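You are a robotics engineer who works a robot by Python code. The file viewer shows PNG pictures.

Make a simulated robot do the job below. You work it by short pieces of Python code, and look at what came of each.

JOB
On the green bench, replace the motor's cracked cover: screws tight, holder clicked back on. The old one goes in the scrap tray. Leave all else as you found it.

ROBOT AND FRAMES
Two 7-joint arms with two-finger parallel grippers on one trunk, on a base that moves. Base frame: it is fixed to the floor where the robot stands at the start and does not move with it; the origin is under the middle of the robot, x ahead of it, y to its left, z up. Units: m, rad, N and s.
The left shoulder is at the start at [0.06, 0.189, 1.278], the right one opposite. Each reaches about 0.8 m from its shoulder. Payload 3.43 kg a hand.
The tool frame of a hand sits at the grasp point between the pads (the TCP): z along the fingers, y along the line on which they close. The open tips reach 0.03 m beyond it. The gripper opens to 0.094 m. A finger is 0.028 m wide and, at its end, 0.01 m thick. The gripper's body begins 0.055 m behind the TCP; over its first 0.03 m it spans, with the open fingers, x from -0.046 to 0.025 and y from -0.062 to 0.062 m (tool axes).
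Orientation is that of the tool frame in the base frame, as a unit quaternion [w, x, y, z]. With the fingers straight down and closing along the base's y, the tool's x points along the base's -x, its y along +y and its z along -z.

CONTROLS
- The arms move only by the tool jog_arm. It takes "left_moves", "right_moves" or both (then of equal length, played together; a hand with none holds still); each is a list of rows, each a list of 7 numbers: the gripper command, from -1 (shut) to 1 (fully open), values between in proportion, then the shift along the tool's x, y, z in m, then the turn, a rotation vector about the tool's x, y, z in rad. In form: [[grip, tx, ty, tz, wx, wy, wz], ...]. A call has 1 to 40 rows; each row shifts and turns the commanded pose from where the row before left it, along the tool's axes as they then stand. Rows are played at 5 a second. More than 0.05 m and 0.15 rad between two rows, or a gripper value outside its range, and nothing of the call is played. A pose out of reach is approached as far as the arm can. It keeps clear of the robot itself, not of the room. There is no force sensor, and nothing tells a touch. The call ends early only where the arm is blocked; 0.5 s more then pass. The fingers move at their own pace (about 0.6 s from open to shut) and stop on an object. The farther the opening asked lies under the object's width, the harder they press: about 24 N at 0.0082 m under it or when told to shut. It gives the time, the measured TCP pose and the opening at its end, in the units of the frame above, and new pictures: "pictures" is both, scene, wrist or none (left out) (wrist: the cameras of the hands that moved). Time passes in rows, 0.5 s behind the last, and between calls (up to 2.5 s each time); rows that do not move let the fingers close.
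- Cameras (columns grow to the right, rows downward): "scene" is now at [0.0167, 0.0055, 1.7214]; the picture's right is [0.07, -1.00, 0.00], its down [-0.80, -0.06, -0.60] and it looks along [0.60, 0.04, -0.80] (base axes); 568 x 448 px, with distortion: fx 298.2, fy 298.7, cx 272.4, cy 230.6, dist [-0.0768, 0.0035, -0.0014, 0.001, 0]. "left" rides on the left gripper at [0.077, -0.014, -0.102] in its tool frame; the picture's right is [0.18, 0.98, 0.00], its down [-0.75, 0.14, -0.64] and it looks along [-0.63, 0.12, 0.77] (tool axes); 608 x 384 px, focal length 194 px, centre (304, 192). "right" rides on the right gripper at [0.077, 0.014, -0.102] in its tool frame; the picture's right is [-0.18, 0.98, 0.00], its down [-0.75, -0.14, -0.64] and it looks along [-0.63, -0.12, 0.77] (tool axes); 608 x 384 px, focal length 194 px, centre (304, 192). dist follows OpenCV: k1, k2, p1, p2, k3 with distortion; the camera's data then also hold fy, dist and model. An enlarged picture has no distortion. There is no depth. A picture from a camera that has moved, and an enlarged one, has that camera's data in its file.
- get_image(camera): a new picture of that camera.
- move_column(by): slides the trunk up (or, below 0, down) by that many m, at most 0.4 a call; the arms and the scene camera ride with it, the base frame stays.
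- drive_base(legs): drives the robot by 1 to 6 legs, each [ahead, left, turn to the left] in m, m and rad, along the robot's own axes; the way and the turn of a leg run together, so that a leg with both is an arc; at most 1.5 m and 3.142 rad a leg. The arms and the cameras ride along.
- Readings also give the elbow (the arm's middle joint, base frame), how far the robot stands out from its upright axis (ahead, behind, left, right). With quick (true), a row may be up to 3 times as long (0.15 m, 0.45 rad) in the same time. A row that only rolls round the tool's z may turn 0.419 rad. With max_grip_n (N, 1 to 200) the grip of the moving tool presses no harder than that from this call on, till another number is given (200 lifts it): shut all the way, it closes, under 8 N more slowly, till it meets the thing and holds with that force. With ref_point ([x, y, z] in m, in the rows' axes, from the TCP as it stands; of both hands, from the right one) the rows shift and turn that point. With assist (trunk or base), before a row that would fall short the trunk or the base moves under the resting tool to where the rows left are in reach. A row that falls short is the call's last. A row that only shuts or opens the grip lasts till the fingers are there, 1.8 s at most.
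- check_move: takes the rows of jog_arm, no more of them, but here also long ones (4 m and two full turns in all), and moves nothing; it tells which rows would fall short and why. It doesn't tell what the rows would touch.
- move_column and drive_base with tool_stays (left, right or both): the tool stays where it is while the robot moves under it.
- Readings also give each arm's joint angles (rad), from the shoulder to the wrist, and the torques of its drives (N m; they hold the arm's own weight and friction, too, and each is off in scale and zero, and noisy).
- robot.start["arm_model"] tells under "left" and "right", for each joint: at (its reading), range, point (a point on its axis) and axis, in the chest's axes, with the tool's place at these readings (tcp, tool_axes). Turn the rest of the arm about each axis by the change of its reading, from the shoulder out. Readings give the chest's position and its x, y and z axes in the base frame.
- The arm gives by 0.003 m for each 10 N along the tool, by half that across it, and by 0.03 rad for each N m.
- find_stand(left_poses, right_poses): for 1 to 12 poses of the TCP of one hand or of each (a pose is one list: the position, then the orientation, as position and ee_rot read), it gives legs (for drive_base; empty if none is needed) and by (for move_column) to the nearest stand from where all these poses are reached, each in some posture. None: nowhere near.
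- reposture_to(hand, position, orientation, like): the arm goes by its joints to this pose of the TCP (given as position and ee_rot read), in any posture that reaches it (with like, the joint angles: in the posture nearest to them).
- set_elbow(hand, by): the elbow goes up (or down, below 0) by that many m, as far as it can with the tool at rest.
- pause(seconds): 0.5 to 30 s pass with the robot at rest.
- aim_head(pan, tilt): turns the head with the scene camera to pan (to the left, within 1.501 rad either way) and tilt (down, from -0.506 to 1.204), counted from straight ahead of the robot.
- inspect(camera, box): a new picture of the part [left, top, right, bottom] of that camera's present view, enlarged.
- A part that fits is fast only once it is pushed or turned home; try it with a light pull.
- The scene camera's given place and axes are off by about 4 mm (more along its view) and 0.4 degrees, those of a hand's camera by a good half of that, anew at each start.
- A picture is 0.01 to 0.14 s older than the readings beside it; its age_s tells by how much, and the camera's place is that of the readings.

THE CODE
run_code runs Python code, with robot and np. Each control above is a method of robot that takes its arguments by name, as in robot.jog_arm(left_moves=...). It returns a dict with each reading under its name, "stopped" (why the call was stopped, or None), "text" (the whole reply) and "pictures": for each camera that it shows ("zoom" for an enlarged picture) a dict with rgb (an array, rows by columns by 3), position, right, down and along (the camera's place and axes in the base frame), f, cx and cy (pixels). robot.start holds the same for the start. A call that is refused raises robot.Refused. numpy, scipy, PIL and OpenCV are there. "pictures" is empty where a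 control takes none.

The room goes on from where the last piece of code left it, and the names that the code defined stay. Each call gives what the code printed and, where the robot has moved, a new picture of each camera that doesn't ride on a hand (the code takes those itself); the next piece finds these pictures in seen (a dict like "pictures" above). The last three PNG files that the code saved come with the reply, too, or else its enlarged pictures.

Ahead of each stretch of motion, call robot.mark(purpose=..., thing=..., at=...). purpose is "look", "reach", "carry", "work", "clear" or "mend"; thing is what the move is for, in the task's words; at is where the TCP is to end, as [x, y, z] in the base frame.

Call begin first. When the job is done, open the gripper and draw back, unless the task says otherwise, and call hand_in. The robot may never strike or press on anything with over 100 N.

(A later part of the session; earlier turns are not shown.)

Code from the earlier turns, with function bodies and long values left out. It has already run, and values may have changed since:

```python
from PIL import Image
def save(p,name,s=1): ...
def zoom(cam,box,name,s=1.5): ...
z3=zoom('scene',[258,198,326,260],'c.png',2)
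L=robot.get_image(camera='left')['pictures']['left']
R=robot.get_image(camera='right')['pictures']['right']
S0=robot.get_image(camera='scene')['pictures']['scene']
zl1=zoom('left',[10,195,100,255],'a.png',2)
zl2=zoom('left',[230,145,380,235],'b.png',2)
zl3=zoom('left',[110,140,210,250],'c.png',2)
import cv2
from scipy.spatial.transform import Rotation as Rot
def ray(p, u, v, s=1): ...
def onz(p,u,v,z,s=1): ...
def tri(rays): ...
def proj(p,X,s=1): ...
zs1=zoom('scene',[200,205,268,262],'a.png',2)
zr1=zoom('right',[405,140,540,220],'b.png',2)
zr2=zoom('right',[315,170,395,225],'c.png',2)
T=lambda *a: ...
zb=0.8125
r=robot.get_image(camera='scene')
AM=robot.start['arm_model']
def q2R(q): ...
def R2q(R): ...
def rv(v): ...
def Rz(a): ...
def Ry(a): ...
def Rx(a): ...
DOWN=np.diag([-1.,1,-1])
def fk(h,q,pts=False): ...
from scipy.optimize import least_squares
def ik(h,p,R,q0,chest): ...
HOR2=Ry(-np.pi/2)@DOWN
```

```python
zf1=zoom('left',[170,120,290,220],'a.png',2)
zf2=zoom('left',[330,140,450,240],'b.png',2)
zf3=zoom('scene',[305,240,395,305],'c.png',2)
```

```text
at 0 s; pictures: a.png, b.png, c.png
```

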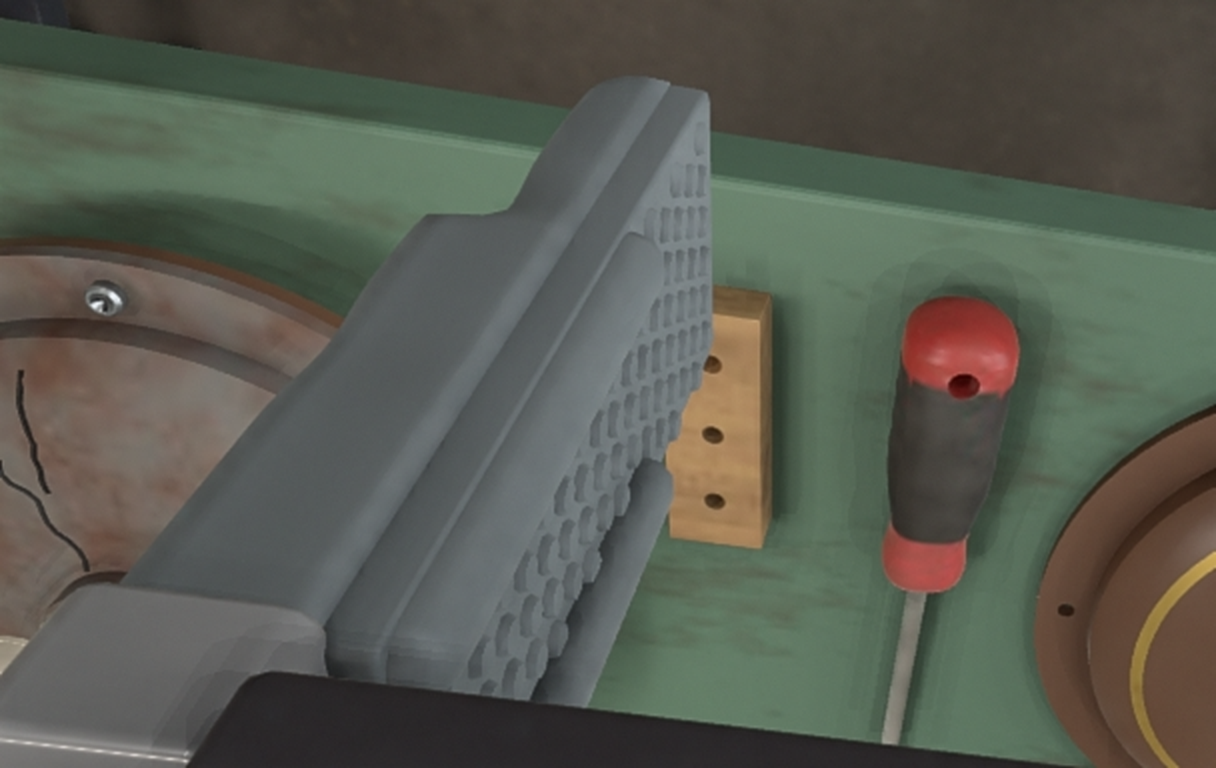

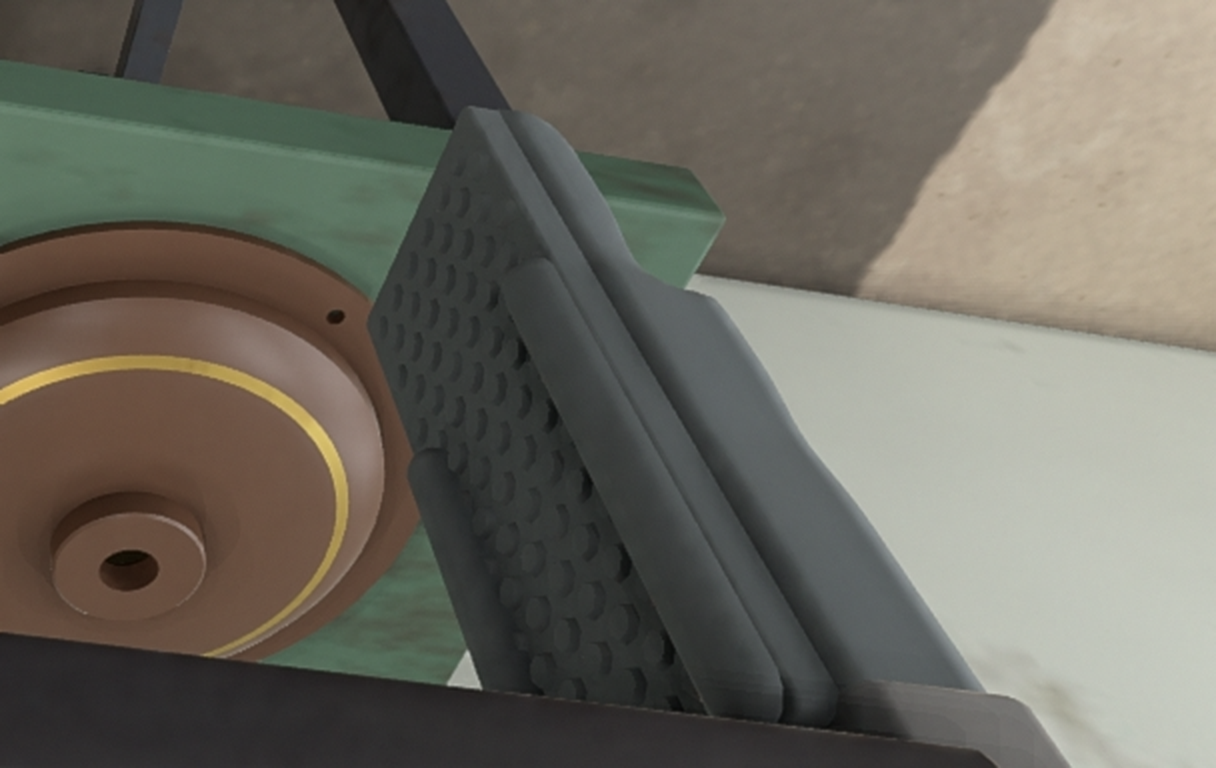

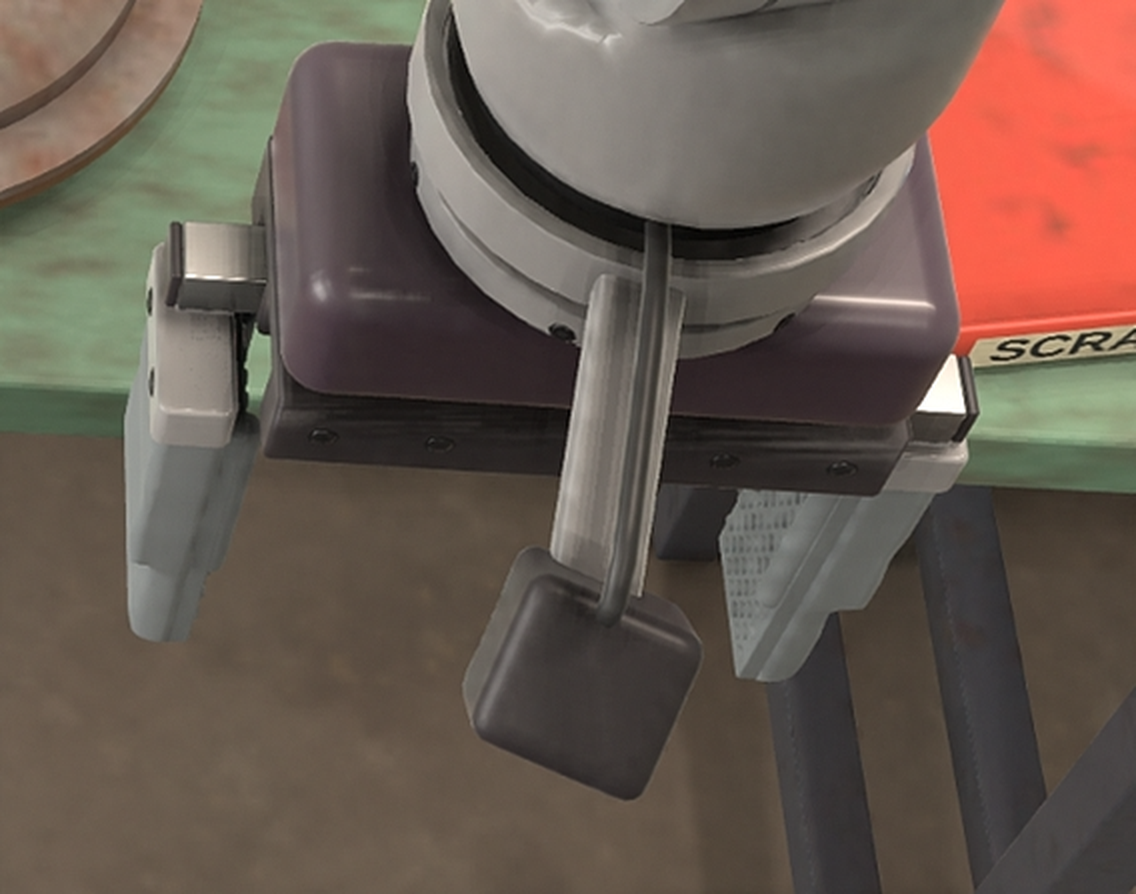

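```python
pL=np.array(robot.start['left_position']); RL=q2R(robot.start['left_ee_rot'])
def cam_in_tool(p,pos,R): return R.T@(np.array(p['position'])-pos), R.T@np.array([p['right'],p['down'],p['along']]).T
print(cam_in_tool(L,pL,RL)); print(cam_in_tool(R,np.array(robot.start['right_position']),q2R(robot.start['right_ee_rot'])))
RLc=DOWN; pLc=np.array(L['position'])-RLc@np.array([0.077,-0.014,-0.102]); print(pLc)
for p,u,v,y in [(zf1,709,93,-.047),(zf1,712,345,-.047),(zf2,468,108,.047),(zf2,367,322,.047)]:
    o,d=ray(p,u,v,2); o=RLc.T@(o-pLc); d=RLc.T@d
    print(o+d*(y-o[1])/d[1], o+d*(0.03-o[2])/d[2])
za=zoom('left',[245,152,305,222],'a.png',2)
zb_=zoom('scene',[212,208,258,261],'b.png',2)
zc=zoom('right',[415,150,470,195],'c.png',2)
```

```text
(array([ 0.0767, -0.0148, -0.1032]), array([[ 0.1855, -0.7515, -0.6331],
       [ 0.9826,  0.1424,  0.1188],
       [ 0.0008, -0.6441,  0.7649]]))
(array([ 0.0777,  0.0135, -0.1011]), array([[-0.1814, -0.7531, -0.6324],
       [ 0.9834, -0.1389, -0.1166],
       [ 0.    , -0.643 ,  0.7658]]))
[0.4138 0.226  1.0959]
[ 0.0128 -0.047   0.0342] [ 0.0148 -0.046   0.03  ]
[-0.0155 -0.047   0.0341] [-0.0127 -0.046   0.03  ]
[0.0183 0.047  0.0236] [0.0153 0.0501 0.03  ]
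[-0.0077  0.047   0.024 ] [-0.0117  0.0499  0.03  ]
at 0 s; pictures: a.png, b.png, c.png
```

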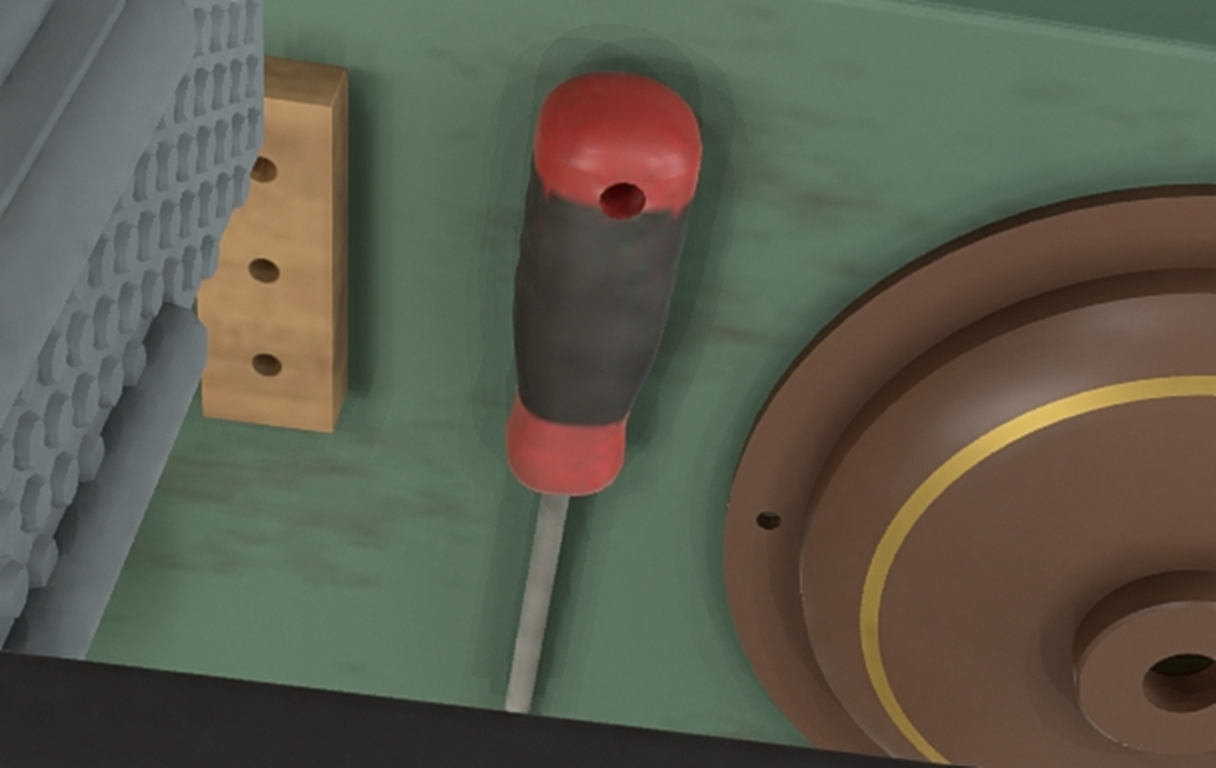

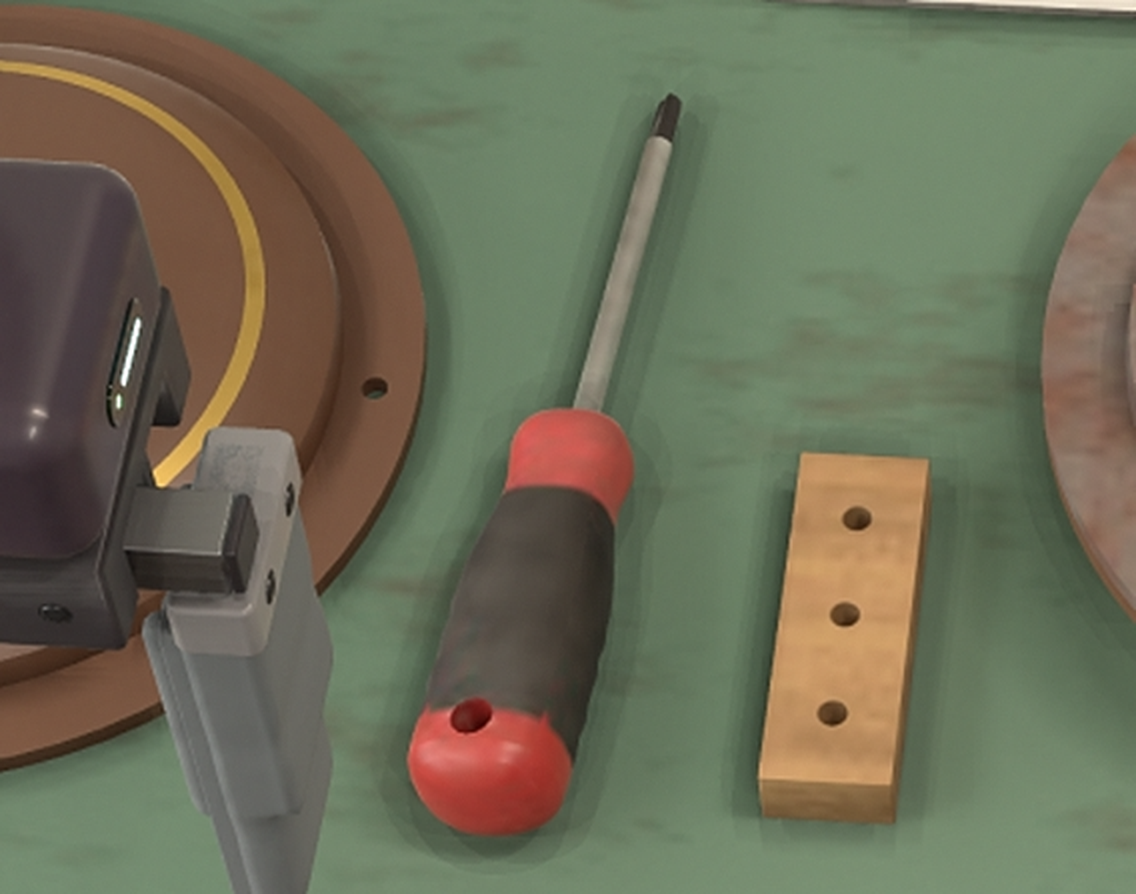

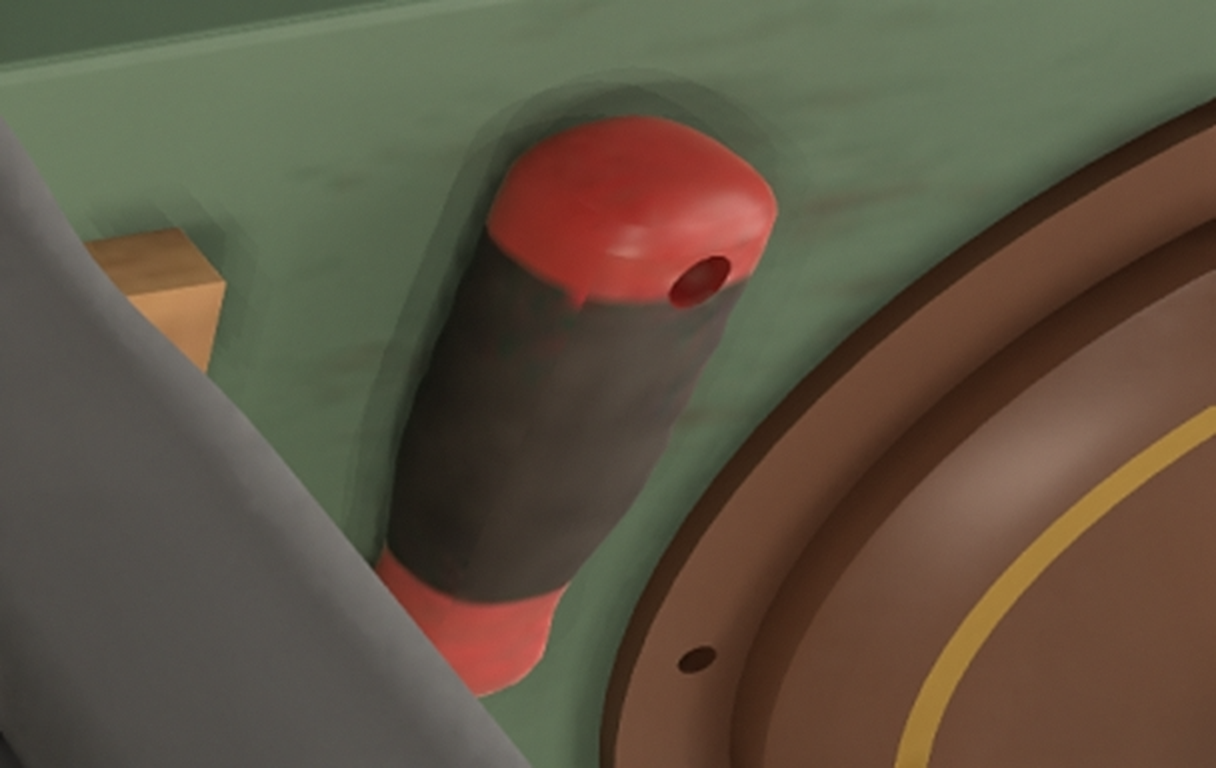

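```python
def zoomc(cam,u,v,w=None):
    W,H=(568,448) if cam=='scene' else (608,384)
    w=w or W/6; h=w*H/W
    l=min(max(u-w/2,0),W-w); t=min(max(v-h/2,0),H-h)
    return robot.inspect(camera=cam,box=[int(round(l)),int(round(t)),int(round(l+w)),int(round(t+h))])['pictures']['zoom']
zg1=zoomc('right',232,175); save(zg1,'a.png',2)
zg2=zoomc('right',372,155); save(zg2,'b.png',2)
zg=[zoomc('left',227,233),zoomc('left',410,252),zoomc('right',193,258),zoomc('right',380,237)]
Image.fromarray(np.vstack([np.hstack([zg[0]['rgb'],zg[1]['rgb']]),np.hstack([zg[2]['rgb'],zg[3]['rgb']])])).point(lambda x:min(255,x*2)).save('c.png')
```

```text
at 0 s; pictures: a.png, b.png, c.png
```

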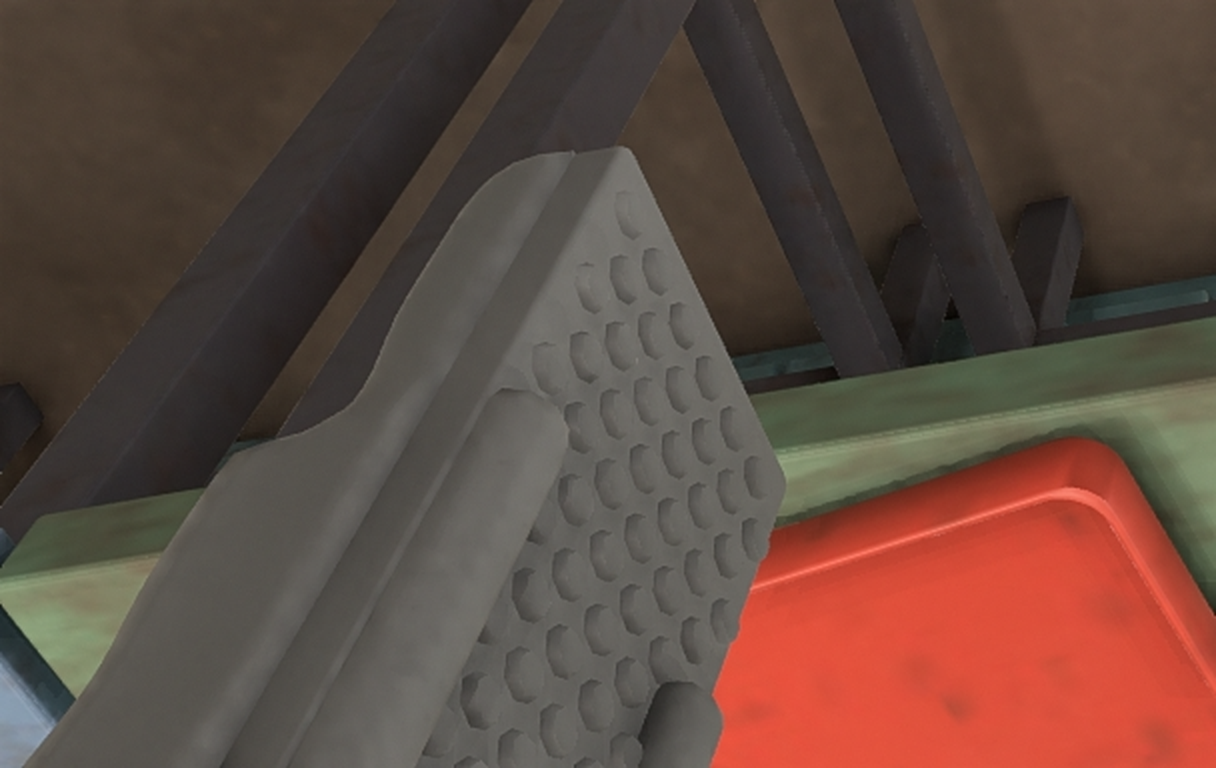

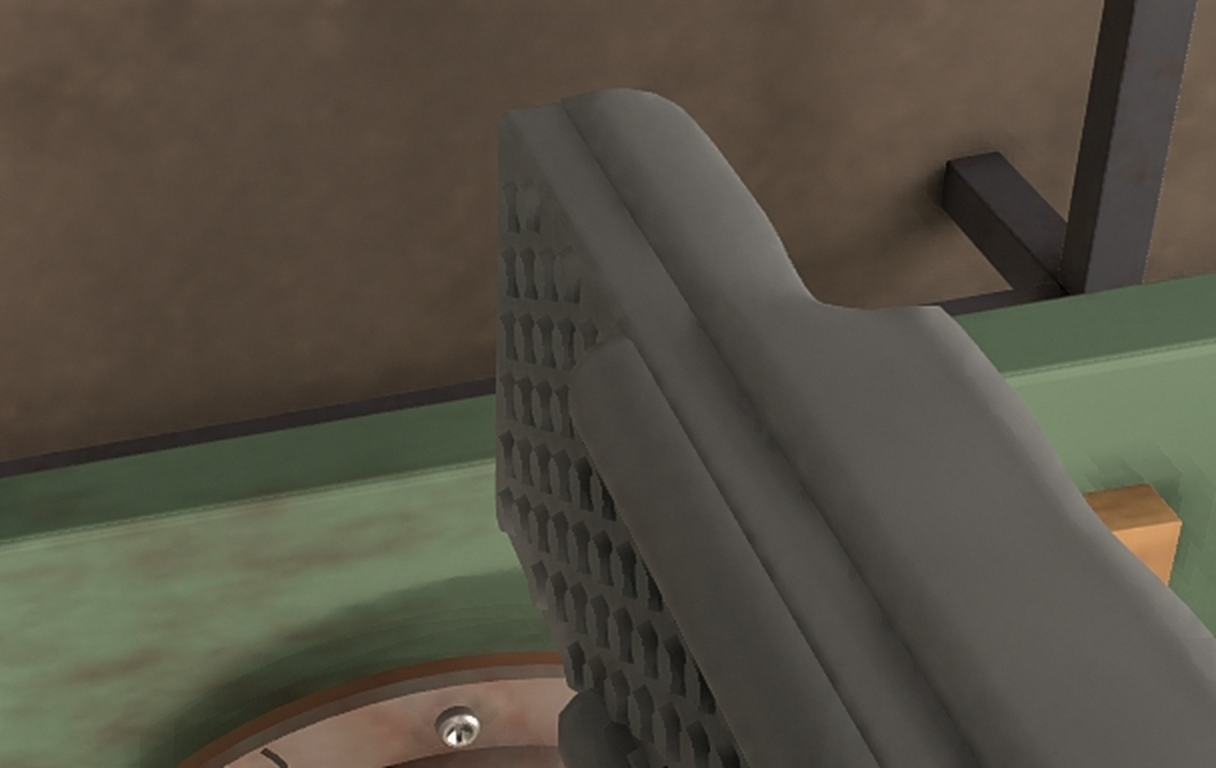

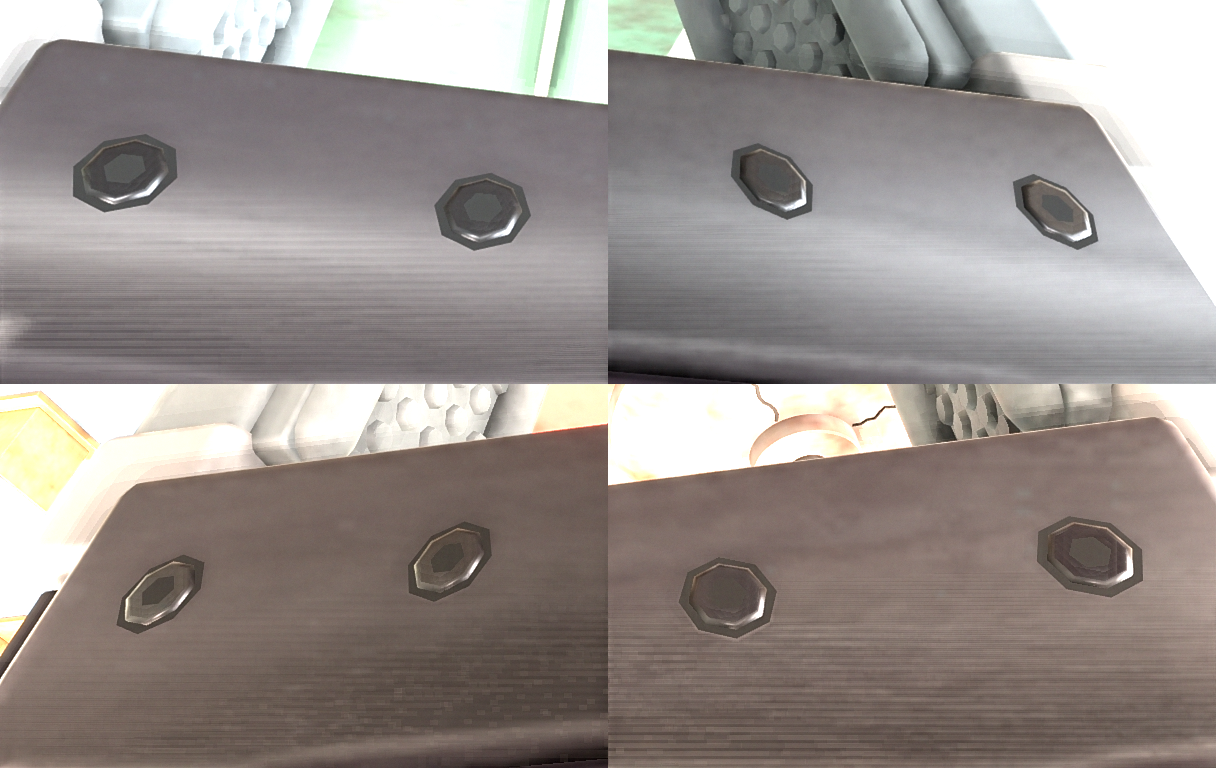

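```python
def nominal(h):
    s=1 if h=='left' else -1; az=np.radians(10.63); el=np.radians(40)
    al=np.array([-np.sin(el)*np.cos(az),s*np.sin(el)*np.sin(az),np.cos(el)]); ri=np.array([s*np.sin(az),np.cos(az),0]); dn=np.cross(al,ri)
    return np.array([0.077,-s*0.0143,-0.102]),np.array([ri,dn,al]).T
def axes(p):
    A=np.array([p['right'],p['down'],p['along']]).T; U,_,V=np.linalg.svd(A); return U@V
def handpose(p,h):
    t,A=nominal(h); Rr=axes(p)@A.T; return np.array(p['position'])-Rr@t,Rr
def nrm(p,u,v,s):
    u=(u+0.5)/s-0.5; v=(v+0.5)/s-0.5
    if 'dist' in p:
        K=np.array([[p['f'],0,p['cx']],[0,p['fy'],p['cy']],[0,0,1]])
        return cv2.undistortPoints(np.array([[[u,v]]],float),K,np.array(p['dist']))[0,0]
    return np.array([(u-p['cx'])/p['f'],(v-p['cy'])/p['f']])
OBS=[]  # (cam, group, pic, name, xy, sigma)
def ob(cam,g,p,s=2,sig=0.0005,**pts):
    for n,(u,v) in pts.items(): OBS.append((cam,g,p,n,nrm(p,u,v,s),sig))
ob('scene',0,z3,s1=(567,765),ce=(742,783),c2a=(651,685),c2b=(646,550),ct=(629,463))
ob('left',0,zl3,s1=(638,133),ce=(486,105),c2a=(563,197),c2b=(586,309),ct=(624,378),sig=.001)
ob('right',0,zr2,s1=(671,197),ce=(443,219),c2a=(585,320),c2b=(611,478),ct=(641,572),sig=.001)
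ob('scene',0,zb_,nh1=(374,387),dh=(471,715),bt=(759,778),bb=(762,816),h1=(832,712),h2=(845,614),h3=(857,518),bt2=(801,453))
ob('left',0,za,nh1=(768,520),dh=(622,200),bt=(333,106),bb=(348,69),h1=(262,169),h2=(264,270),h3=(267,364),bt2=(333,432))
ob('right',0,zc,nh1=(696,660),dh=(699,281),bt=(224,282),bb=(181,229))
ob('left',0,zl2,nh2=(1010,313),nhub=(791,580),sig=.001); ob('right',0,zr1,nh2=(1026,153),nhub=(807,490),sig=.001)
ob('scene',0,z3,pinR=(629,176),sig=.001); ob('left',0,zl3,pinR=(392,668),sig=.002)
# gripper features: (cam that sees, hand, pic, key, xy)
GOB=[]
def gob(cam,hand,p,hp,s,w,sig,**pts):
    for n,(u,v) in pts.items(): GOB.append((cam,hand,p,hp,n,nrm(p,u,v,s),w,sig))
gob('left','left',zf1,None,2,.0942,.002,f_pm=(709,91),f_mm=(713,347)); gob('left','left',zf2,None,2,.0942,.002,f_pp=(468,106),f_mp=(367,322))
gob('right','right',zg1,None,2,.0942,.002,f_pm=(629,146),f_mm=(787,484)); gob('right','right',zg2,None,2,.0942,.002,f_pp=(503,110),f_mp=(497,526))
gob('left','left',zg[0],None,1,0,.001,b_m2=(125,173),b_m1=(482.5,211.5)); gob('left','left',zg[1],None,1,0,.001,b_p1=(772-608,181.5),b_p2=(1055.5-608,212))
gob('right','right',zg[2],None,1,0,.001,b_m2=(160.5,594-384),b_m1=(450,561.5-384)); gob('right','right',zg[3],None,1,0,.001,b_p1=(727.5-608,598-384),b_p2=(1090-608,557-384))
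gob('scene','right',zf3,handpose(R,'right'),2,0,.0007,b_p2=(322,436),b_p1=(439,444),b_m1=(724,461),b_m2=(842,468))
CAMS=['scene','left','right']
def gpt(n,w,G):
    sg={'p':1,'m':-1}
    if n[0]=='f': return np.array([sg[n[2]]*G[0],sg[n[3]]*(w/2+G[1]),G[2]])
    return np.array([G[3],sg[n[2]]*(G[4] if n[3]=='1' else G[5]),G[6]])
G0=np.array([.0135,.0005,.030,.024,.027,.046,-.064]); Gs=np.array([.001,.001,.001,.003,.01,.01,.01])
CAL={c:np.zeros(6) for c in CAMS}
def BA(verbose=True,extra=None,pn=(.0005,.0012)):
    global PTS,GG,GN
    names=sorted({o[3] for o in OBS if sum(1 for q in OBS if q[3]==o[3])>1}); groups=sorted({(o[0],o[1]) for o in OBS})
    X0=[]
    for n in names:
        X0.append(tri([(np.array(o[2]['position']),(lambda d:d/np.linalg.norm(d))(axes(o[2])@np.r_[o[4],1])) for o in OBS if o[3]==n])[0])
    O=[(CAMS.index(o[0]),groups.index((o[0],o[1])),names.index(o[3]),np.array(o[2]['position']),axes(o[2]),o[4],o[5]) for o in OBS if o[3] in names]
    ci=np.array([o[0] for o in O]);gi=np.array([o[1] for o in O]);ni=np.array([o[2] for o in O]);PP=np.array([o[3] for o in O]);AA=np.array([o[4] for o in O]);XY=np.array([o[5] for o in O]);SG=np.array([o[6] for o in O])
    GA=[(axes(g[2]) if g[3] is not None else None) for g in GOB]; NOM={h:nominal(h) for h in('left','right')}
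    ng=len(groups)
    def f(x):
        C=x[:18].reshape(3,6);G=x[18:25];N=x[25:25+6*ng].reshape(ng,6);X=x[25+6*ng:].reshape(-1,3)
        c=np.einsum('nji,nj->ni',AA,X[ni]-PP)-C[ci,:3]-N[gi,:3]
        c=Rot.from_rotvec(C[ci,3:]+N[gi,3:]).inv().apply(c)
        res=[((c[:,:2]/c[:,2:]-XY)/SG[:,None]).ravel()]
        for g,A in zip(GOB,GA):
            k=CAMS.index(g[0]); P=gpt(g[4],g[6],G)
            if g[3] is None: t,A=NOM[g[1]]; c=A.T@(P-t)
            else: c=A.T@(g[3][0]+g[3][1]@P-np.array(g[2]['position']))
            c=rv(C[k,3:]).T@(c-C[k,:3]); res.append((c[:2]/c[2]-g[5])/(g[7] if g[3] is None else np.hypot(g[7],.0015)))
        res+= [C[0]/[.003,.003,.005,.005,.005,.005],C[1]/([.002]*3+[.003]*3),C[2]/([.002]*3+[.003]*3),(G-G0)/Gs,(N/([pn[0]]*3+[pn[1]]*3)).ravel()]
        if extra: res.append(np.array(extra(dict(zip(names,X)))))
        return np.concatenate(res)
    s=least_squares(f,np.r_[np.concatenate([CAL[c] for c in CAMS]),G0,np.zeros(6*ng),np.ravel(X0)],loss='soft_l1',f_scale=2,x_scale=0.001)
    x=s.x; sd=np.sqrt(np.diag(np.linalg.inv(s.jac.T@s.jac)))
    for i,c in enumerate(CAMS): CAL[c]=x[6*i:6*i+6]
    GG=x[18:25]; GN=dict(zip(groups,x[25:25+6*ng].reshape(ng,6))); PTS=dict(zip(names,x[25+6*ng:].reshape(-1,3)))
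    r=f(x); ro=r[:2*len(O)].reshape(-1,2)
    if verbose:
        for i,c in enumerate(CAMS): print(c,CAL[c]*1000,'sd',(sd[6*i:6*i+6]*1000).round(1))
        print('G',GG); print('rms',ro.std(),'grip',r[2*len(O):2*len(O)+2*len(GOB)].std())
        for o,q in zip(O,ro):
            if np.abs(q).max()>2.5: print('outlier',groups[o[1]],names[o[2]],q)
        for i,n in enumerate(names): print(n,PTS[n],(sd[25+6*ng+3*i:28+6*ng+3*i]*1000).round(1))
def ex(P): return [(P['h1'][2]-P['h3'][2])/.0002,(P['h1'][2]-P['h2'][2])/.0002,(P['h1'][2]-P['bt'][2])/.0002,(P['bt2'][2]-P['bt'][2])/.0002,(P['nh1'][2]-P['nh2'][2])/.0002,(P['bt'][0]-P['bb'][0])/.0002,(P['bt'][1]-P['bb'][1])/.0002]
BA(extra=ex)
def cal(p,cam,g=None):
    q=dict(p); C=CAL[cam]+(GN.get((cam,g),0) if g is not None else 0); A=axes(p); q['position']=np.array(p['position'])+A@C[:3]; A=A@rv(C[3:]); q['right'],q['down'],q['along']=A.T; return q
```

```text
scene [-0.4359 -1.3311  3.4803  1.5203 -0.4815 -2.8302] sd [1.8 1.8 2.3 2.6 2.5 2.1]
left [-2.2297  0.8296  0.1021  1.2074  0.8983  5.1022] sd [0.2 0.6 1.2 2.2 1.7 0.9]
right [ 2.8955 -0.6021  1.2357 -2.1801  4.0128  1.8854] sd [0.2 0.6 1.1 2.1 1.6 0.9]
G [ 0.0139  0.001   0.0298  0.0246  0.0217  0.0396 -0.0648]
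rms 0.2515032079937708 grip 0.5808338122388088
bb [0.5715 0.1366 0.8211] [1.5 0.7 2.2]
bt [0.5715 0.1365 0.8357] [1.5 0.7 2.2]
bt2 [0.6553 0.1372 0.8357] [1.9 0.8 2.2]
c2a [ 0.5946 -0.0407  0.8751] [1.6 0.8 2.1]
c2b [ 0.6268 -0.0383  0.8847] [1.7 0.8 2.1]
ce [ 0.5775 -0.0637  0.8607] [1.6 0.8 2.1]
ct [ 0.6512 -0.0334  0.8866] [1.8 0.8 2.1]
dh [0.5722 0.195  0.8517] [1.6 0.8 2.2]
h1 [0.5886 0.1228 0.8357] [1.6 0.8 2.2]
h2 [0.6136 0.1229 0.8358] [1.7 0.8 2.2]
h3 [0.6387 0.1232 0.8357] [1.8 0.8 2.2]
nh1 [0.6736 0.2359 0.8252] [2.2 1.1 2.7]
nh2 [0.5879 0.3809 0.8252] [1.9 1.7 2.7]
nhub [0.6721 0.333  0.8625] [2.6 1.7 2.8]
pinR [ 0.6474 -0.0267  0.9962] [2.1 1.2 2. ]
s1 [ 0.5773 -0.0223  0.864 ] [1.6 0.7 2.1]
at 0 s; pictures: none, as the robot has not moved
```

```python
zb=0.821
cza,czb,czc=cal(za,'left',0),cal(zb_,'scene',0),cal(zc,'right',0)
def plane(p,a,b,s=2):
    o,d1=ray(p,*a,s); _,d2=ray(p,*b,s); n=np.cross(d1,d2); return o,n/np.linalg.norm(n)
def hit(r,pl): o,d=r; return o+d*((pl[0]-o)@pl[1])/(d@pl[1])
plL=plane(cza,(555.5,495),(517.5,710))
for uv in [(589.5,410),(660,142),(673,95)]: print(hit(ray(czb,*uv,2),plL), onz(czb,*uv,0.8362,2))
print('left',[onz(cza,*uv,0.8362,2) for uv in [(555.5,495),(517.5,710),(535,150),(702,155),(515,300),(674,300),(508,440),(626,445),(618,73)]])
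print('scene',[onz(czb,*uv,0.8362,2) for uv in [(409,760),(571,770),(452,610),(611,620),(510,460),(634,468),(495,835)]])
cz3=cal(z3,'scene',0)
SS=np.array([onz(cz3,u,v,0.864,2) for u,v in [(567,765),(254,273),(907,304)]]); print(SS,SS.mean(0),np.linalg.norm(SS-SS.mean(0),axis=1))
```

```text
[0.6686 0.1865 0.8285] [0.663  0.185  0.8362]
[0.7483 0.1819 0.8257] [0.7397 0.1799 0.8362]
[0.7635 0.1811 0.8245] [0.7538 0.1788 0.8362]
left [array([0.6647, 0.1868, 0.8362]), array([0.7373, 0.1827, 0.8362]), array([0.574 , 0.1762, 0.8362]), array([0.5692, 0.209 , 0.8362]), array([0.6117, 0.1745, 0.8362]), array([0.6057, 0.2073, 0.8362]), array([0.6504, 0.1753, 0.8362]), array([0.6472, 0.2011, 0.8362]), array([0.5537, 0.1908, 0.8362])]
scene [array([0.5703, 0.2094, 0.8362]), array([0.5703, 0.1754, 0.8362]), array([0.6083, 0.2065, 0.8362]), array([0.6082, 0.1724, 0.8362]), array([0.6483, 0.2002, 0.8362]), array([0.6481, 0.1731, 0.8362]), array([0.5534, 0.1887, 0.8362])]
[[ 0.5775 -0.0221  0.864 ]
 [ 0.7227  0.0633  0.864 ]
 [ 0.7246 -0.1047  0.864 ]] [ 0.6749 -0.0212  0.864 ] [0.0974 0.097  0.0971]
at 0 s; pictures: none, as the robot has not moved
```

```python
czl2,czr1=cal(zl2,'left',0),cal(zr1,'right',0)
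print('edge',onz(czl2,110,12,zb,2),onz(czl2,1100,160,zb,2),onz(czr1,5,157,zb,2),onz(czr1,1000,12,zb,2))
ST=dict(robot.start)
CMD={'left':handpose(L,'left'),'right':handpose(R,'right')}
CMD={h:(CMD[h][0],DOWN.copy()) for h in CMD}
GRIP={'left':1.0,'right':1.0}
def w2g(w): return float(np.clip(w/0.094*2-1,-1,1))
def meas(h): return np.array(ST[h+'_position']),q2R(ST[h+'_ee_rot'])
def ang(A,B): return np.linalg.norm(Rot.from_matrix(A.T@B).as_rotvec())
def path(h,wps,v=0.04,w=0.13,blend=0.0,start=None,n=None,ease=True):
    """wps: list of (pos,R,grip or None). Returns a list of (pos,R,grip), evenly timed, corners rounded."""
    p,Rr=start or CMD[h]; g=GRIP[h]; dense=[(p,Rr,g)]
    for P,Q,G in wps:
        P=np.array(P,float); G=g if G is None else G
        k=max(2,int(np.ceil(20*max(np.linalg.norm(P-p)/v,ang(Rr,Q)/w)))); dr=Rot.from_matrix(Rr.T@Q).as_rotvec()
        for i in range(1,k+1): t=i/k; dense.append((p+(P-p)*t,Rr@rv(dr*t),g+(G-g)*t))
        p,Rr,g=P,Q,G
    if blend>0 and len(wps)>1:
        m=int(blend*20); PP=np.array([d[0] for d in dense]); N=len(PP)
        dense=[(PP[i-min(m,i,N-1-i):i+min(m,i,N-1-i)+1].mean(0),d[1],d[2]) for i,d in enumerate(dense)]
    N=len(dense)-1; k=n or int(np.ceil(N/20))+(1 if ease and N>40 else 0); k=max(k,1)
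    wt=np.ones(k)
    if ease and k>=4: wt[0]=wt[-1]=0.5
    ts=np.cumsum(wt)/wt.sum()*N; out=[]
    for t in ts:
        i=min(int(t),N-1); a=t-i; A,B=dense[i],dense[i+1]
        out.append((A[0]+(B[0]-A[0])*a,A[1]@rv(a*Rot.from_matrix(A[1].T@B[1]).as_rotvec()),A[2]+(B[2]-A[2])*a))
    return out
def torows(h,poses,start=None):
    p,Rr=start or CMD[h]; rows=[]
    for P,Q,G in poses:
        rows.append([float(np.clip(G,-1,1))]+list(map(float,Rr.T@(P-p)))+list(map(float,Rot.from_matrix(Rr.T@Q).as_rotvec()))); p,Rr=P,Q
    return rows
def report(h):
    p,Rr=meas(h); print(h,'pos',p,'err mm',((p-CMD[h][0])*1000).round(1),'rot err mrad',(Rot.from_matrix(Rr@CMD[h][1].T).as_rotvec()*1000).round(1),'w',ST[h+'_width'],'q',ST[h+'_joint angles'],'tq',ST[h+'_joint torques'])
def play(left=None,right=None,quiet=False,**kw):
    P={h:list(x) for h,x in (('left',left),('right',right)) if x}
    n=max(len(x) for x in P.values())
    for h in P: P[h]+= [P[h][-1]]*(n-len(P[h]))
    r=robot.jog_arm(**{h+'_moves':torows(h,P[h]) for h in P},**kw); ST.update(r)
    for h in P: CMD[h]=(P[h][-1][0],P[h][-1][1]); GRIP[h]=P[h][-1][2]
    if r['stopped']: print('STOPPED',r['stopped'])
    if not quiet or r['stopped']:
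        for h in P: report(h)
        print('t',r['t'],'chest',r['chest position'])
    return r
def check(h,poses,start=None): print(robot.check_move(**{h+'_moves':torows(h,poses,start)})['text'])
yawD,pitD=-0.0595,0.05
RD=Rz(yawD)@Ry(pitD)@HOR2
pD=np.array([0.588,0.1915,0.8385])
Rmid=Rz(yawD)@Ry(np.radians(42))@HOR2
pmid=np.array([0.49,0.20,0.935])
P1=path('left',[(pmid,Rmid,w2g(.07)),(pD-RD[:,2]*0.07+[0,0,.004],RD,w2g(.05)),(pD,RD,None)],blend=1); print(len(P1)); check('left',P1)
```

```text
edge [0.5402 0.1202 0.821 ] [0.5359 0.3892 0.821 ] [0.539 0.102 0.821] [0.5428 0.3566 0.821 ]
15
left hand would fall short: row 7, 9, 10, 12, 14 (row 7: joint 3, 5, 7 at its end (1 is at the shoulder); short by 0.019 m and 0.087 rad; another posture of the arm reaches the last pose; with assist the robot looks for a place from which the rows are in reach)
at 0 s; pictures: scene
```

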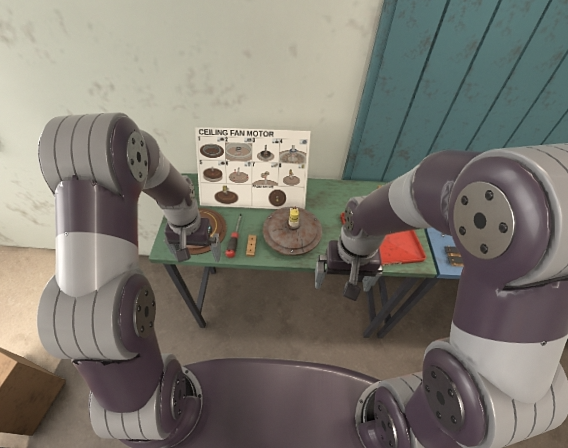

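```python
def chest(): return np.array(ST['chest position'])
def jpath(h,goals,v=0.04,w=0.13,q0=None):
    q=np.array(ST[h+'_joint angles']) if q0 is None else q0; ch=chest(); hd=Rz(ST['robot x, y, heading'][2])
    a,b=fk(h,q); p,Rr=CMD[h]; g=GRIP[h]; off=p-(hd@a+ch); wps=[]
    for P,Q,G in goals:
        G=g if G is None else G
        q1,e=ik(h,hd.T@(np.array(P)-ch),hd.T@Q,q,np.zeros(3)); print('q',q1,round(e,4))
        a1,b1=fk(h,q1); off1=np.array(P)-(hd@a1+ch)
        for t in np.linspace(0,1,9)[1:-1]:
            a,b=fk(h,q+(q1-q)*t); U,_,V=np.linalg.svd(b); wps.append((hd@a+ch+off+(off1-off)*t,hd@U@V,g+(G-g)*t))
        wps.append((np.array(P),Q,G)); q,off,g=q1,off1,G
    return wps
Rmid=Rz(0.03)@Ry(np.radians(38))@HOR2
pmid=np.array([0.49,0.2025,0.925])
W=jpath('left',[(pmid,Rmid,w2g(.07))])
P1=path('left',W+[(pD-RD[:,2]*0.075+[0,0,.004],RD,w2g(.05)),(pD,RD,None)],blend=1); print(len(P1)); check('left',P1)
```

```text
q [ 0.0319  0.868   0.8451  1.5716 -0.0018 -1.0495 -0.0001] 0.0001
15
every row is in reach
at 0 s; pictures: scene
```

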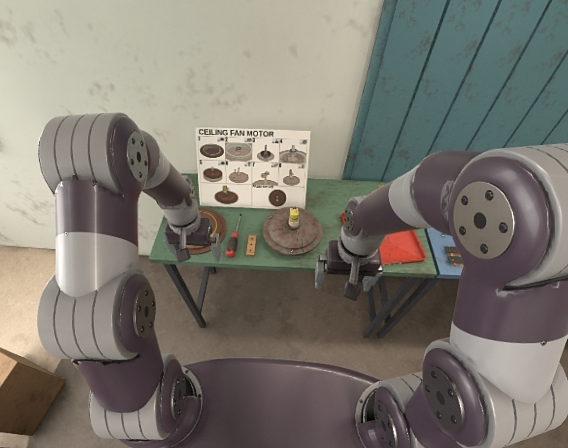

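```python
robot.mark(purpose='reach',thing='screwdriver',at=list(pD))
r=play(left=path('left',W),pictures='wrist')
L1=r['pictures']['left']; save(L1,'a.png',2); print(handpose(L1,'left'))
u=proj(cal(L1,'left'),[[0.62,0.17,0.83]])[0]; print(u)
z11=zoomc('left',*u); save(z11,'b.png',2)
u=proj(cal(L1,'left'),[[0.66,0.33,0.84]])[0]; z12=zoomc('left',*u,w=140); save(z12,'c.png',2)
```

```text
left pos [0.4885 0.2028 0.9253] err mm [-1.5  0.3  0.3] rot err mrad [-4.2  2.6  1.4] w 0.0699 q [0.033, 0.873, 0.827, 1.597, -0.003, -1.063, 0.002] tq [-0.46, -18.36, -5.17, -1.08, -0.13, -0.43, -0.09]
t 3.3 chest [0.0011, 0.0004, 1.2773]
(array([0.49  , 0.2031, 0.9262]), array([[-0.6194, -0.0321,  0.7844],
       [-0.0207,  0.9995,  0.0245],
       [-0.7848, -0.0011, -0.6197]]))
[276.0623 105.6873]
at 3 s; pictures: scene, a.png, b.png, c.png
```

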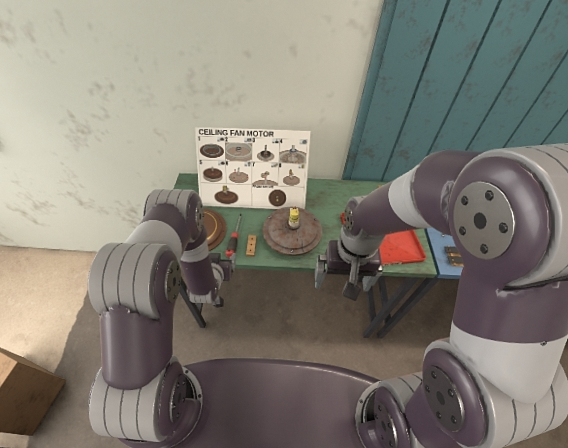

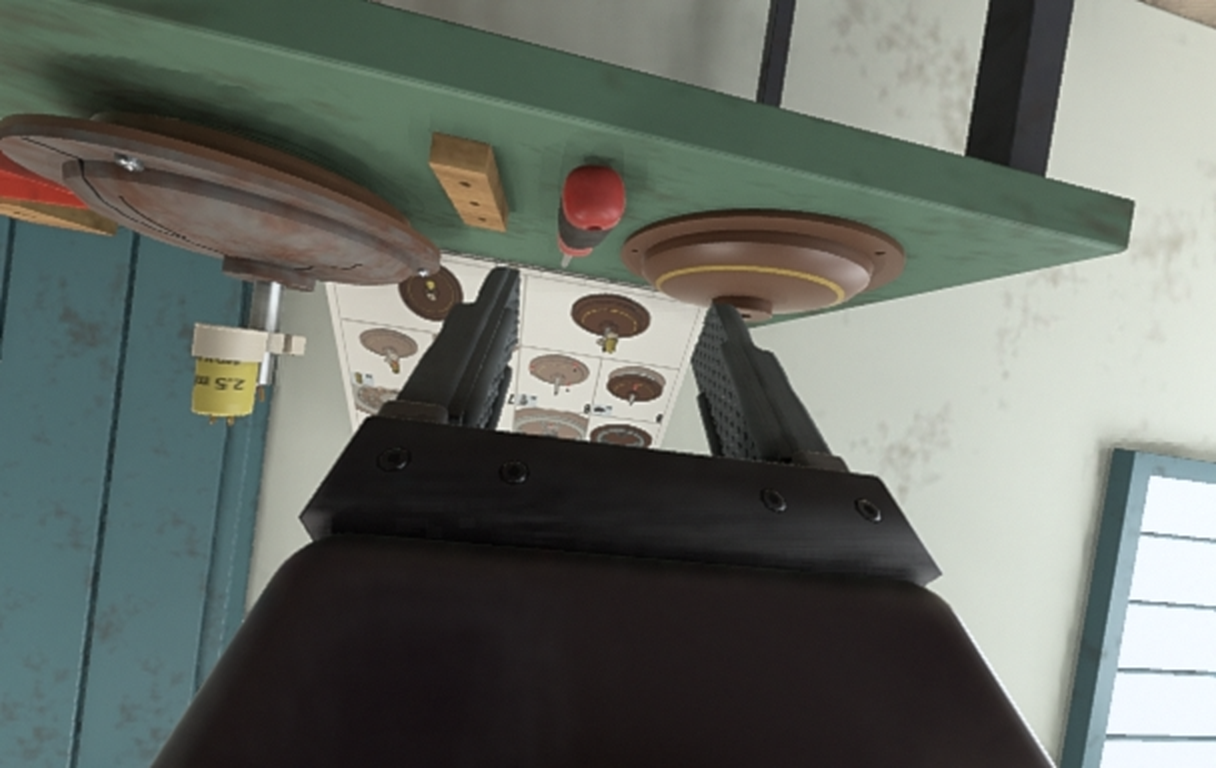

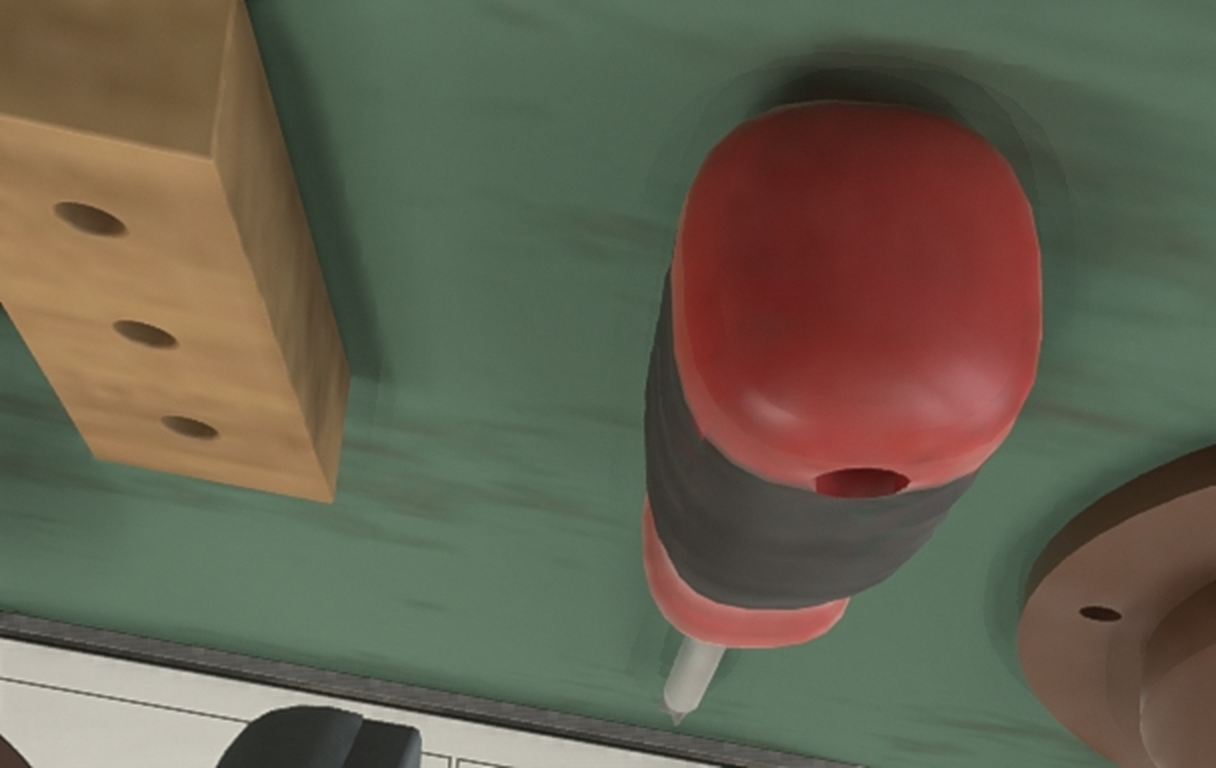

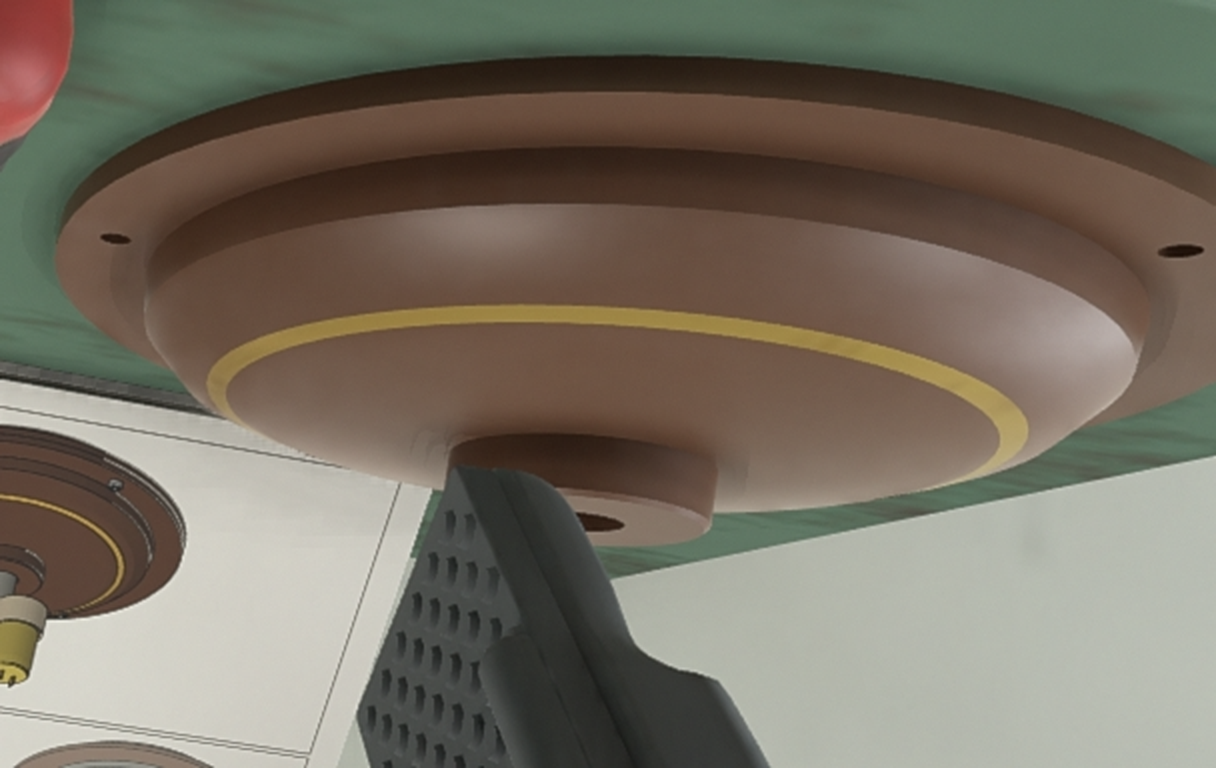

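```python
z13=zoomc('left',125,172,w=140); save(z13,'a.png',2)
z14=zoomc('left',60,80); save(z14,'b.png',2)
z15=zoomc('left',215,100,w=130); save(z15,'c.png',2)
```

```text
at 3 s; pictures: a.png, b.png, c.png
```

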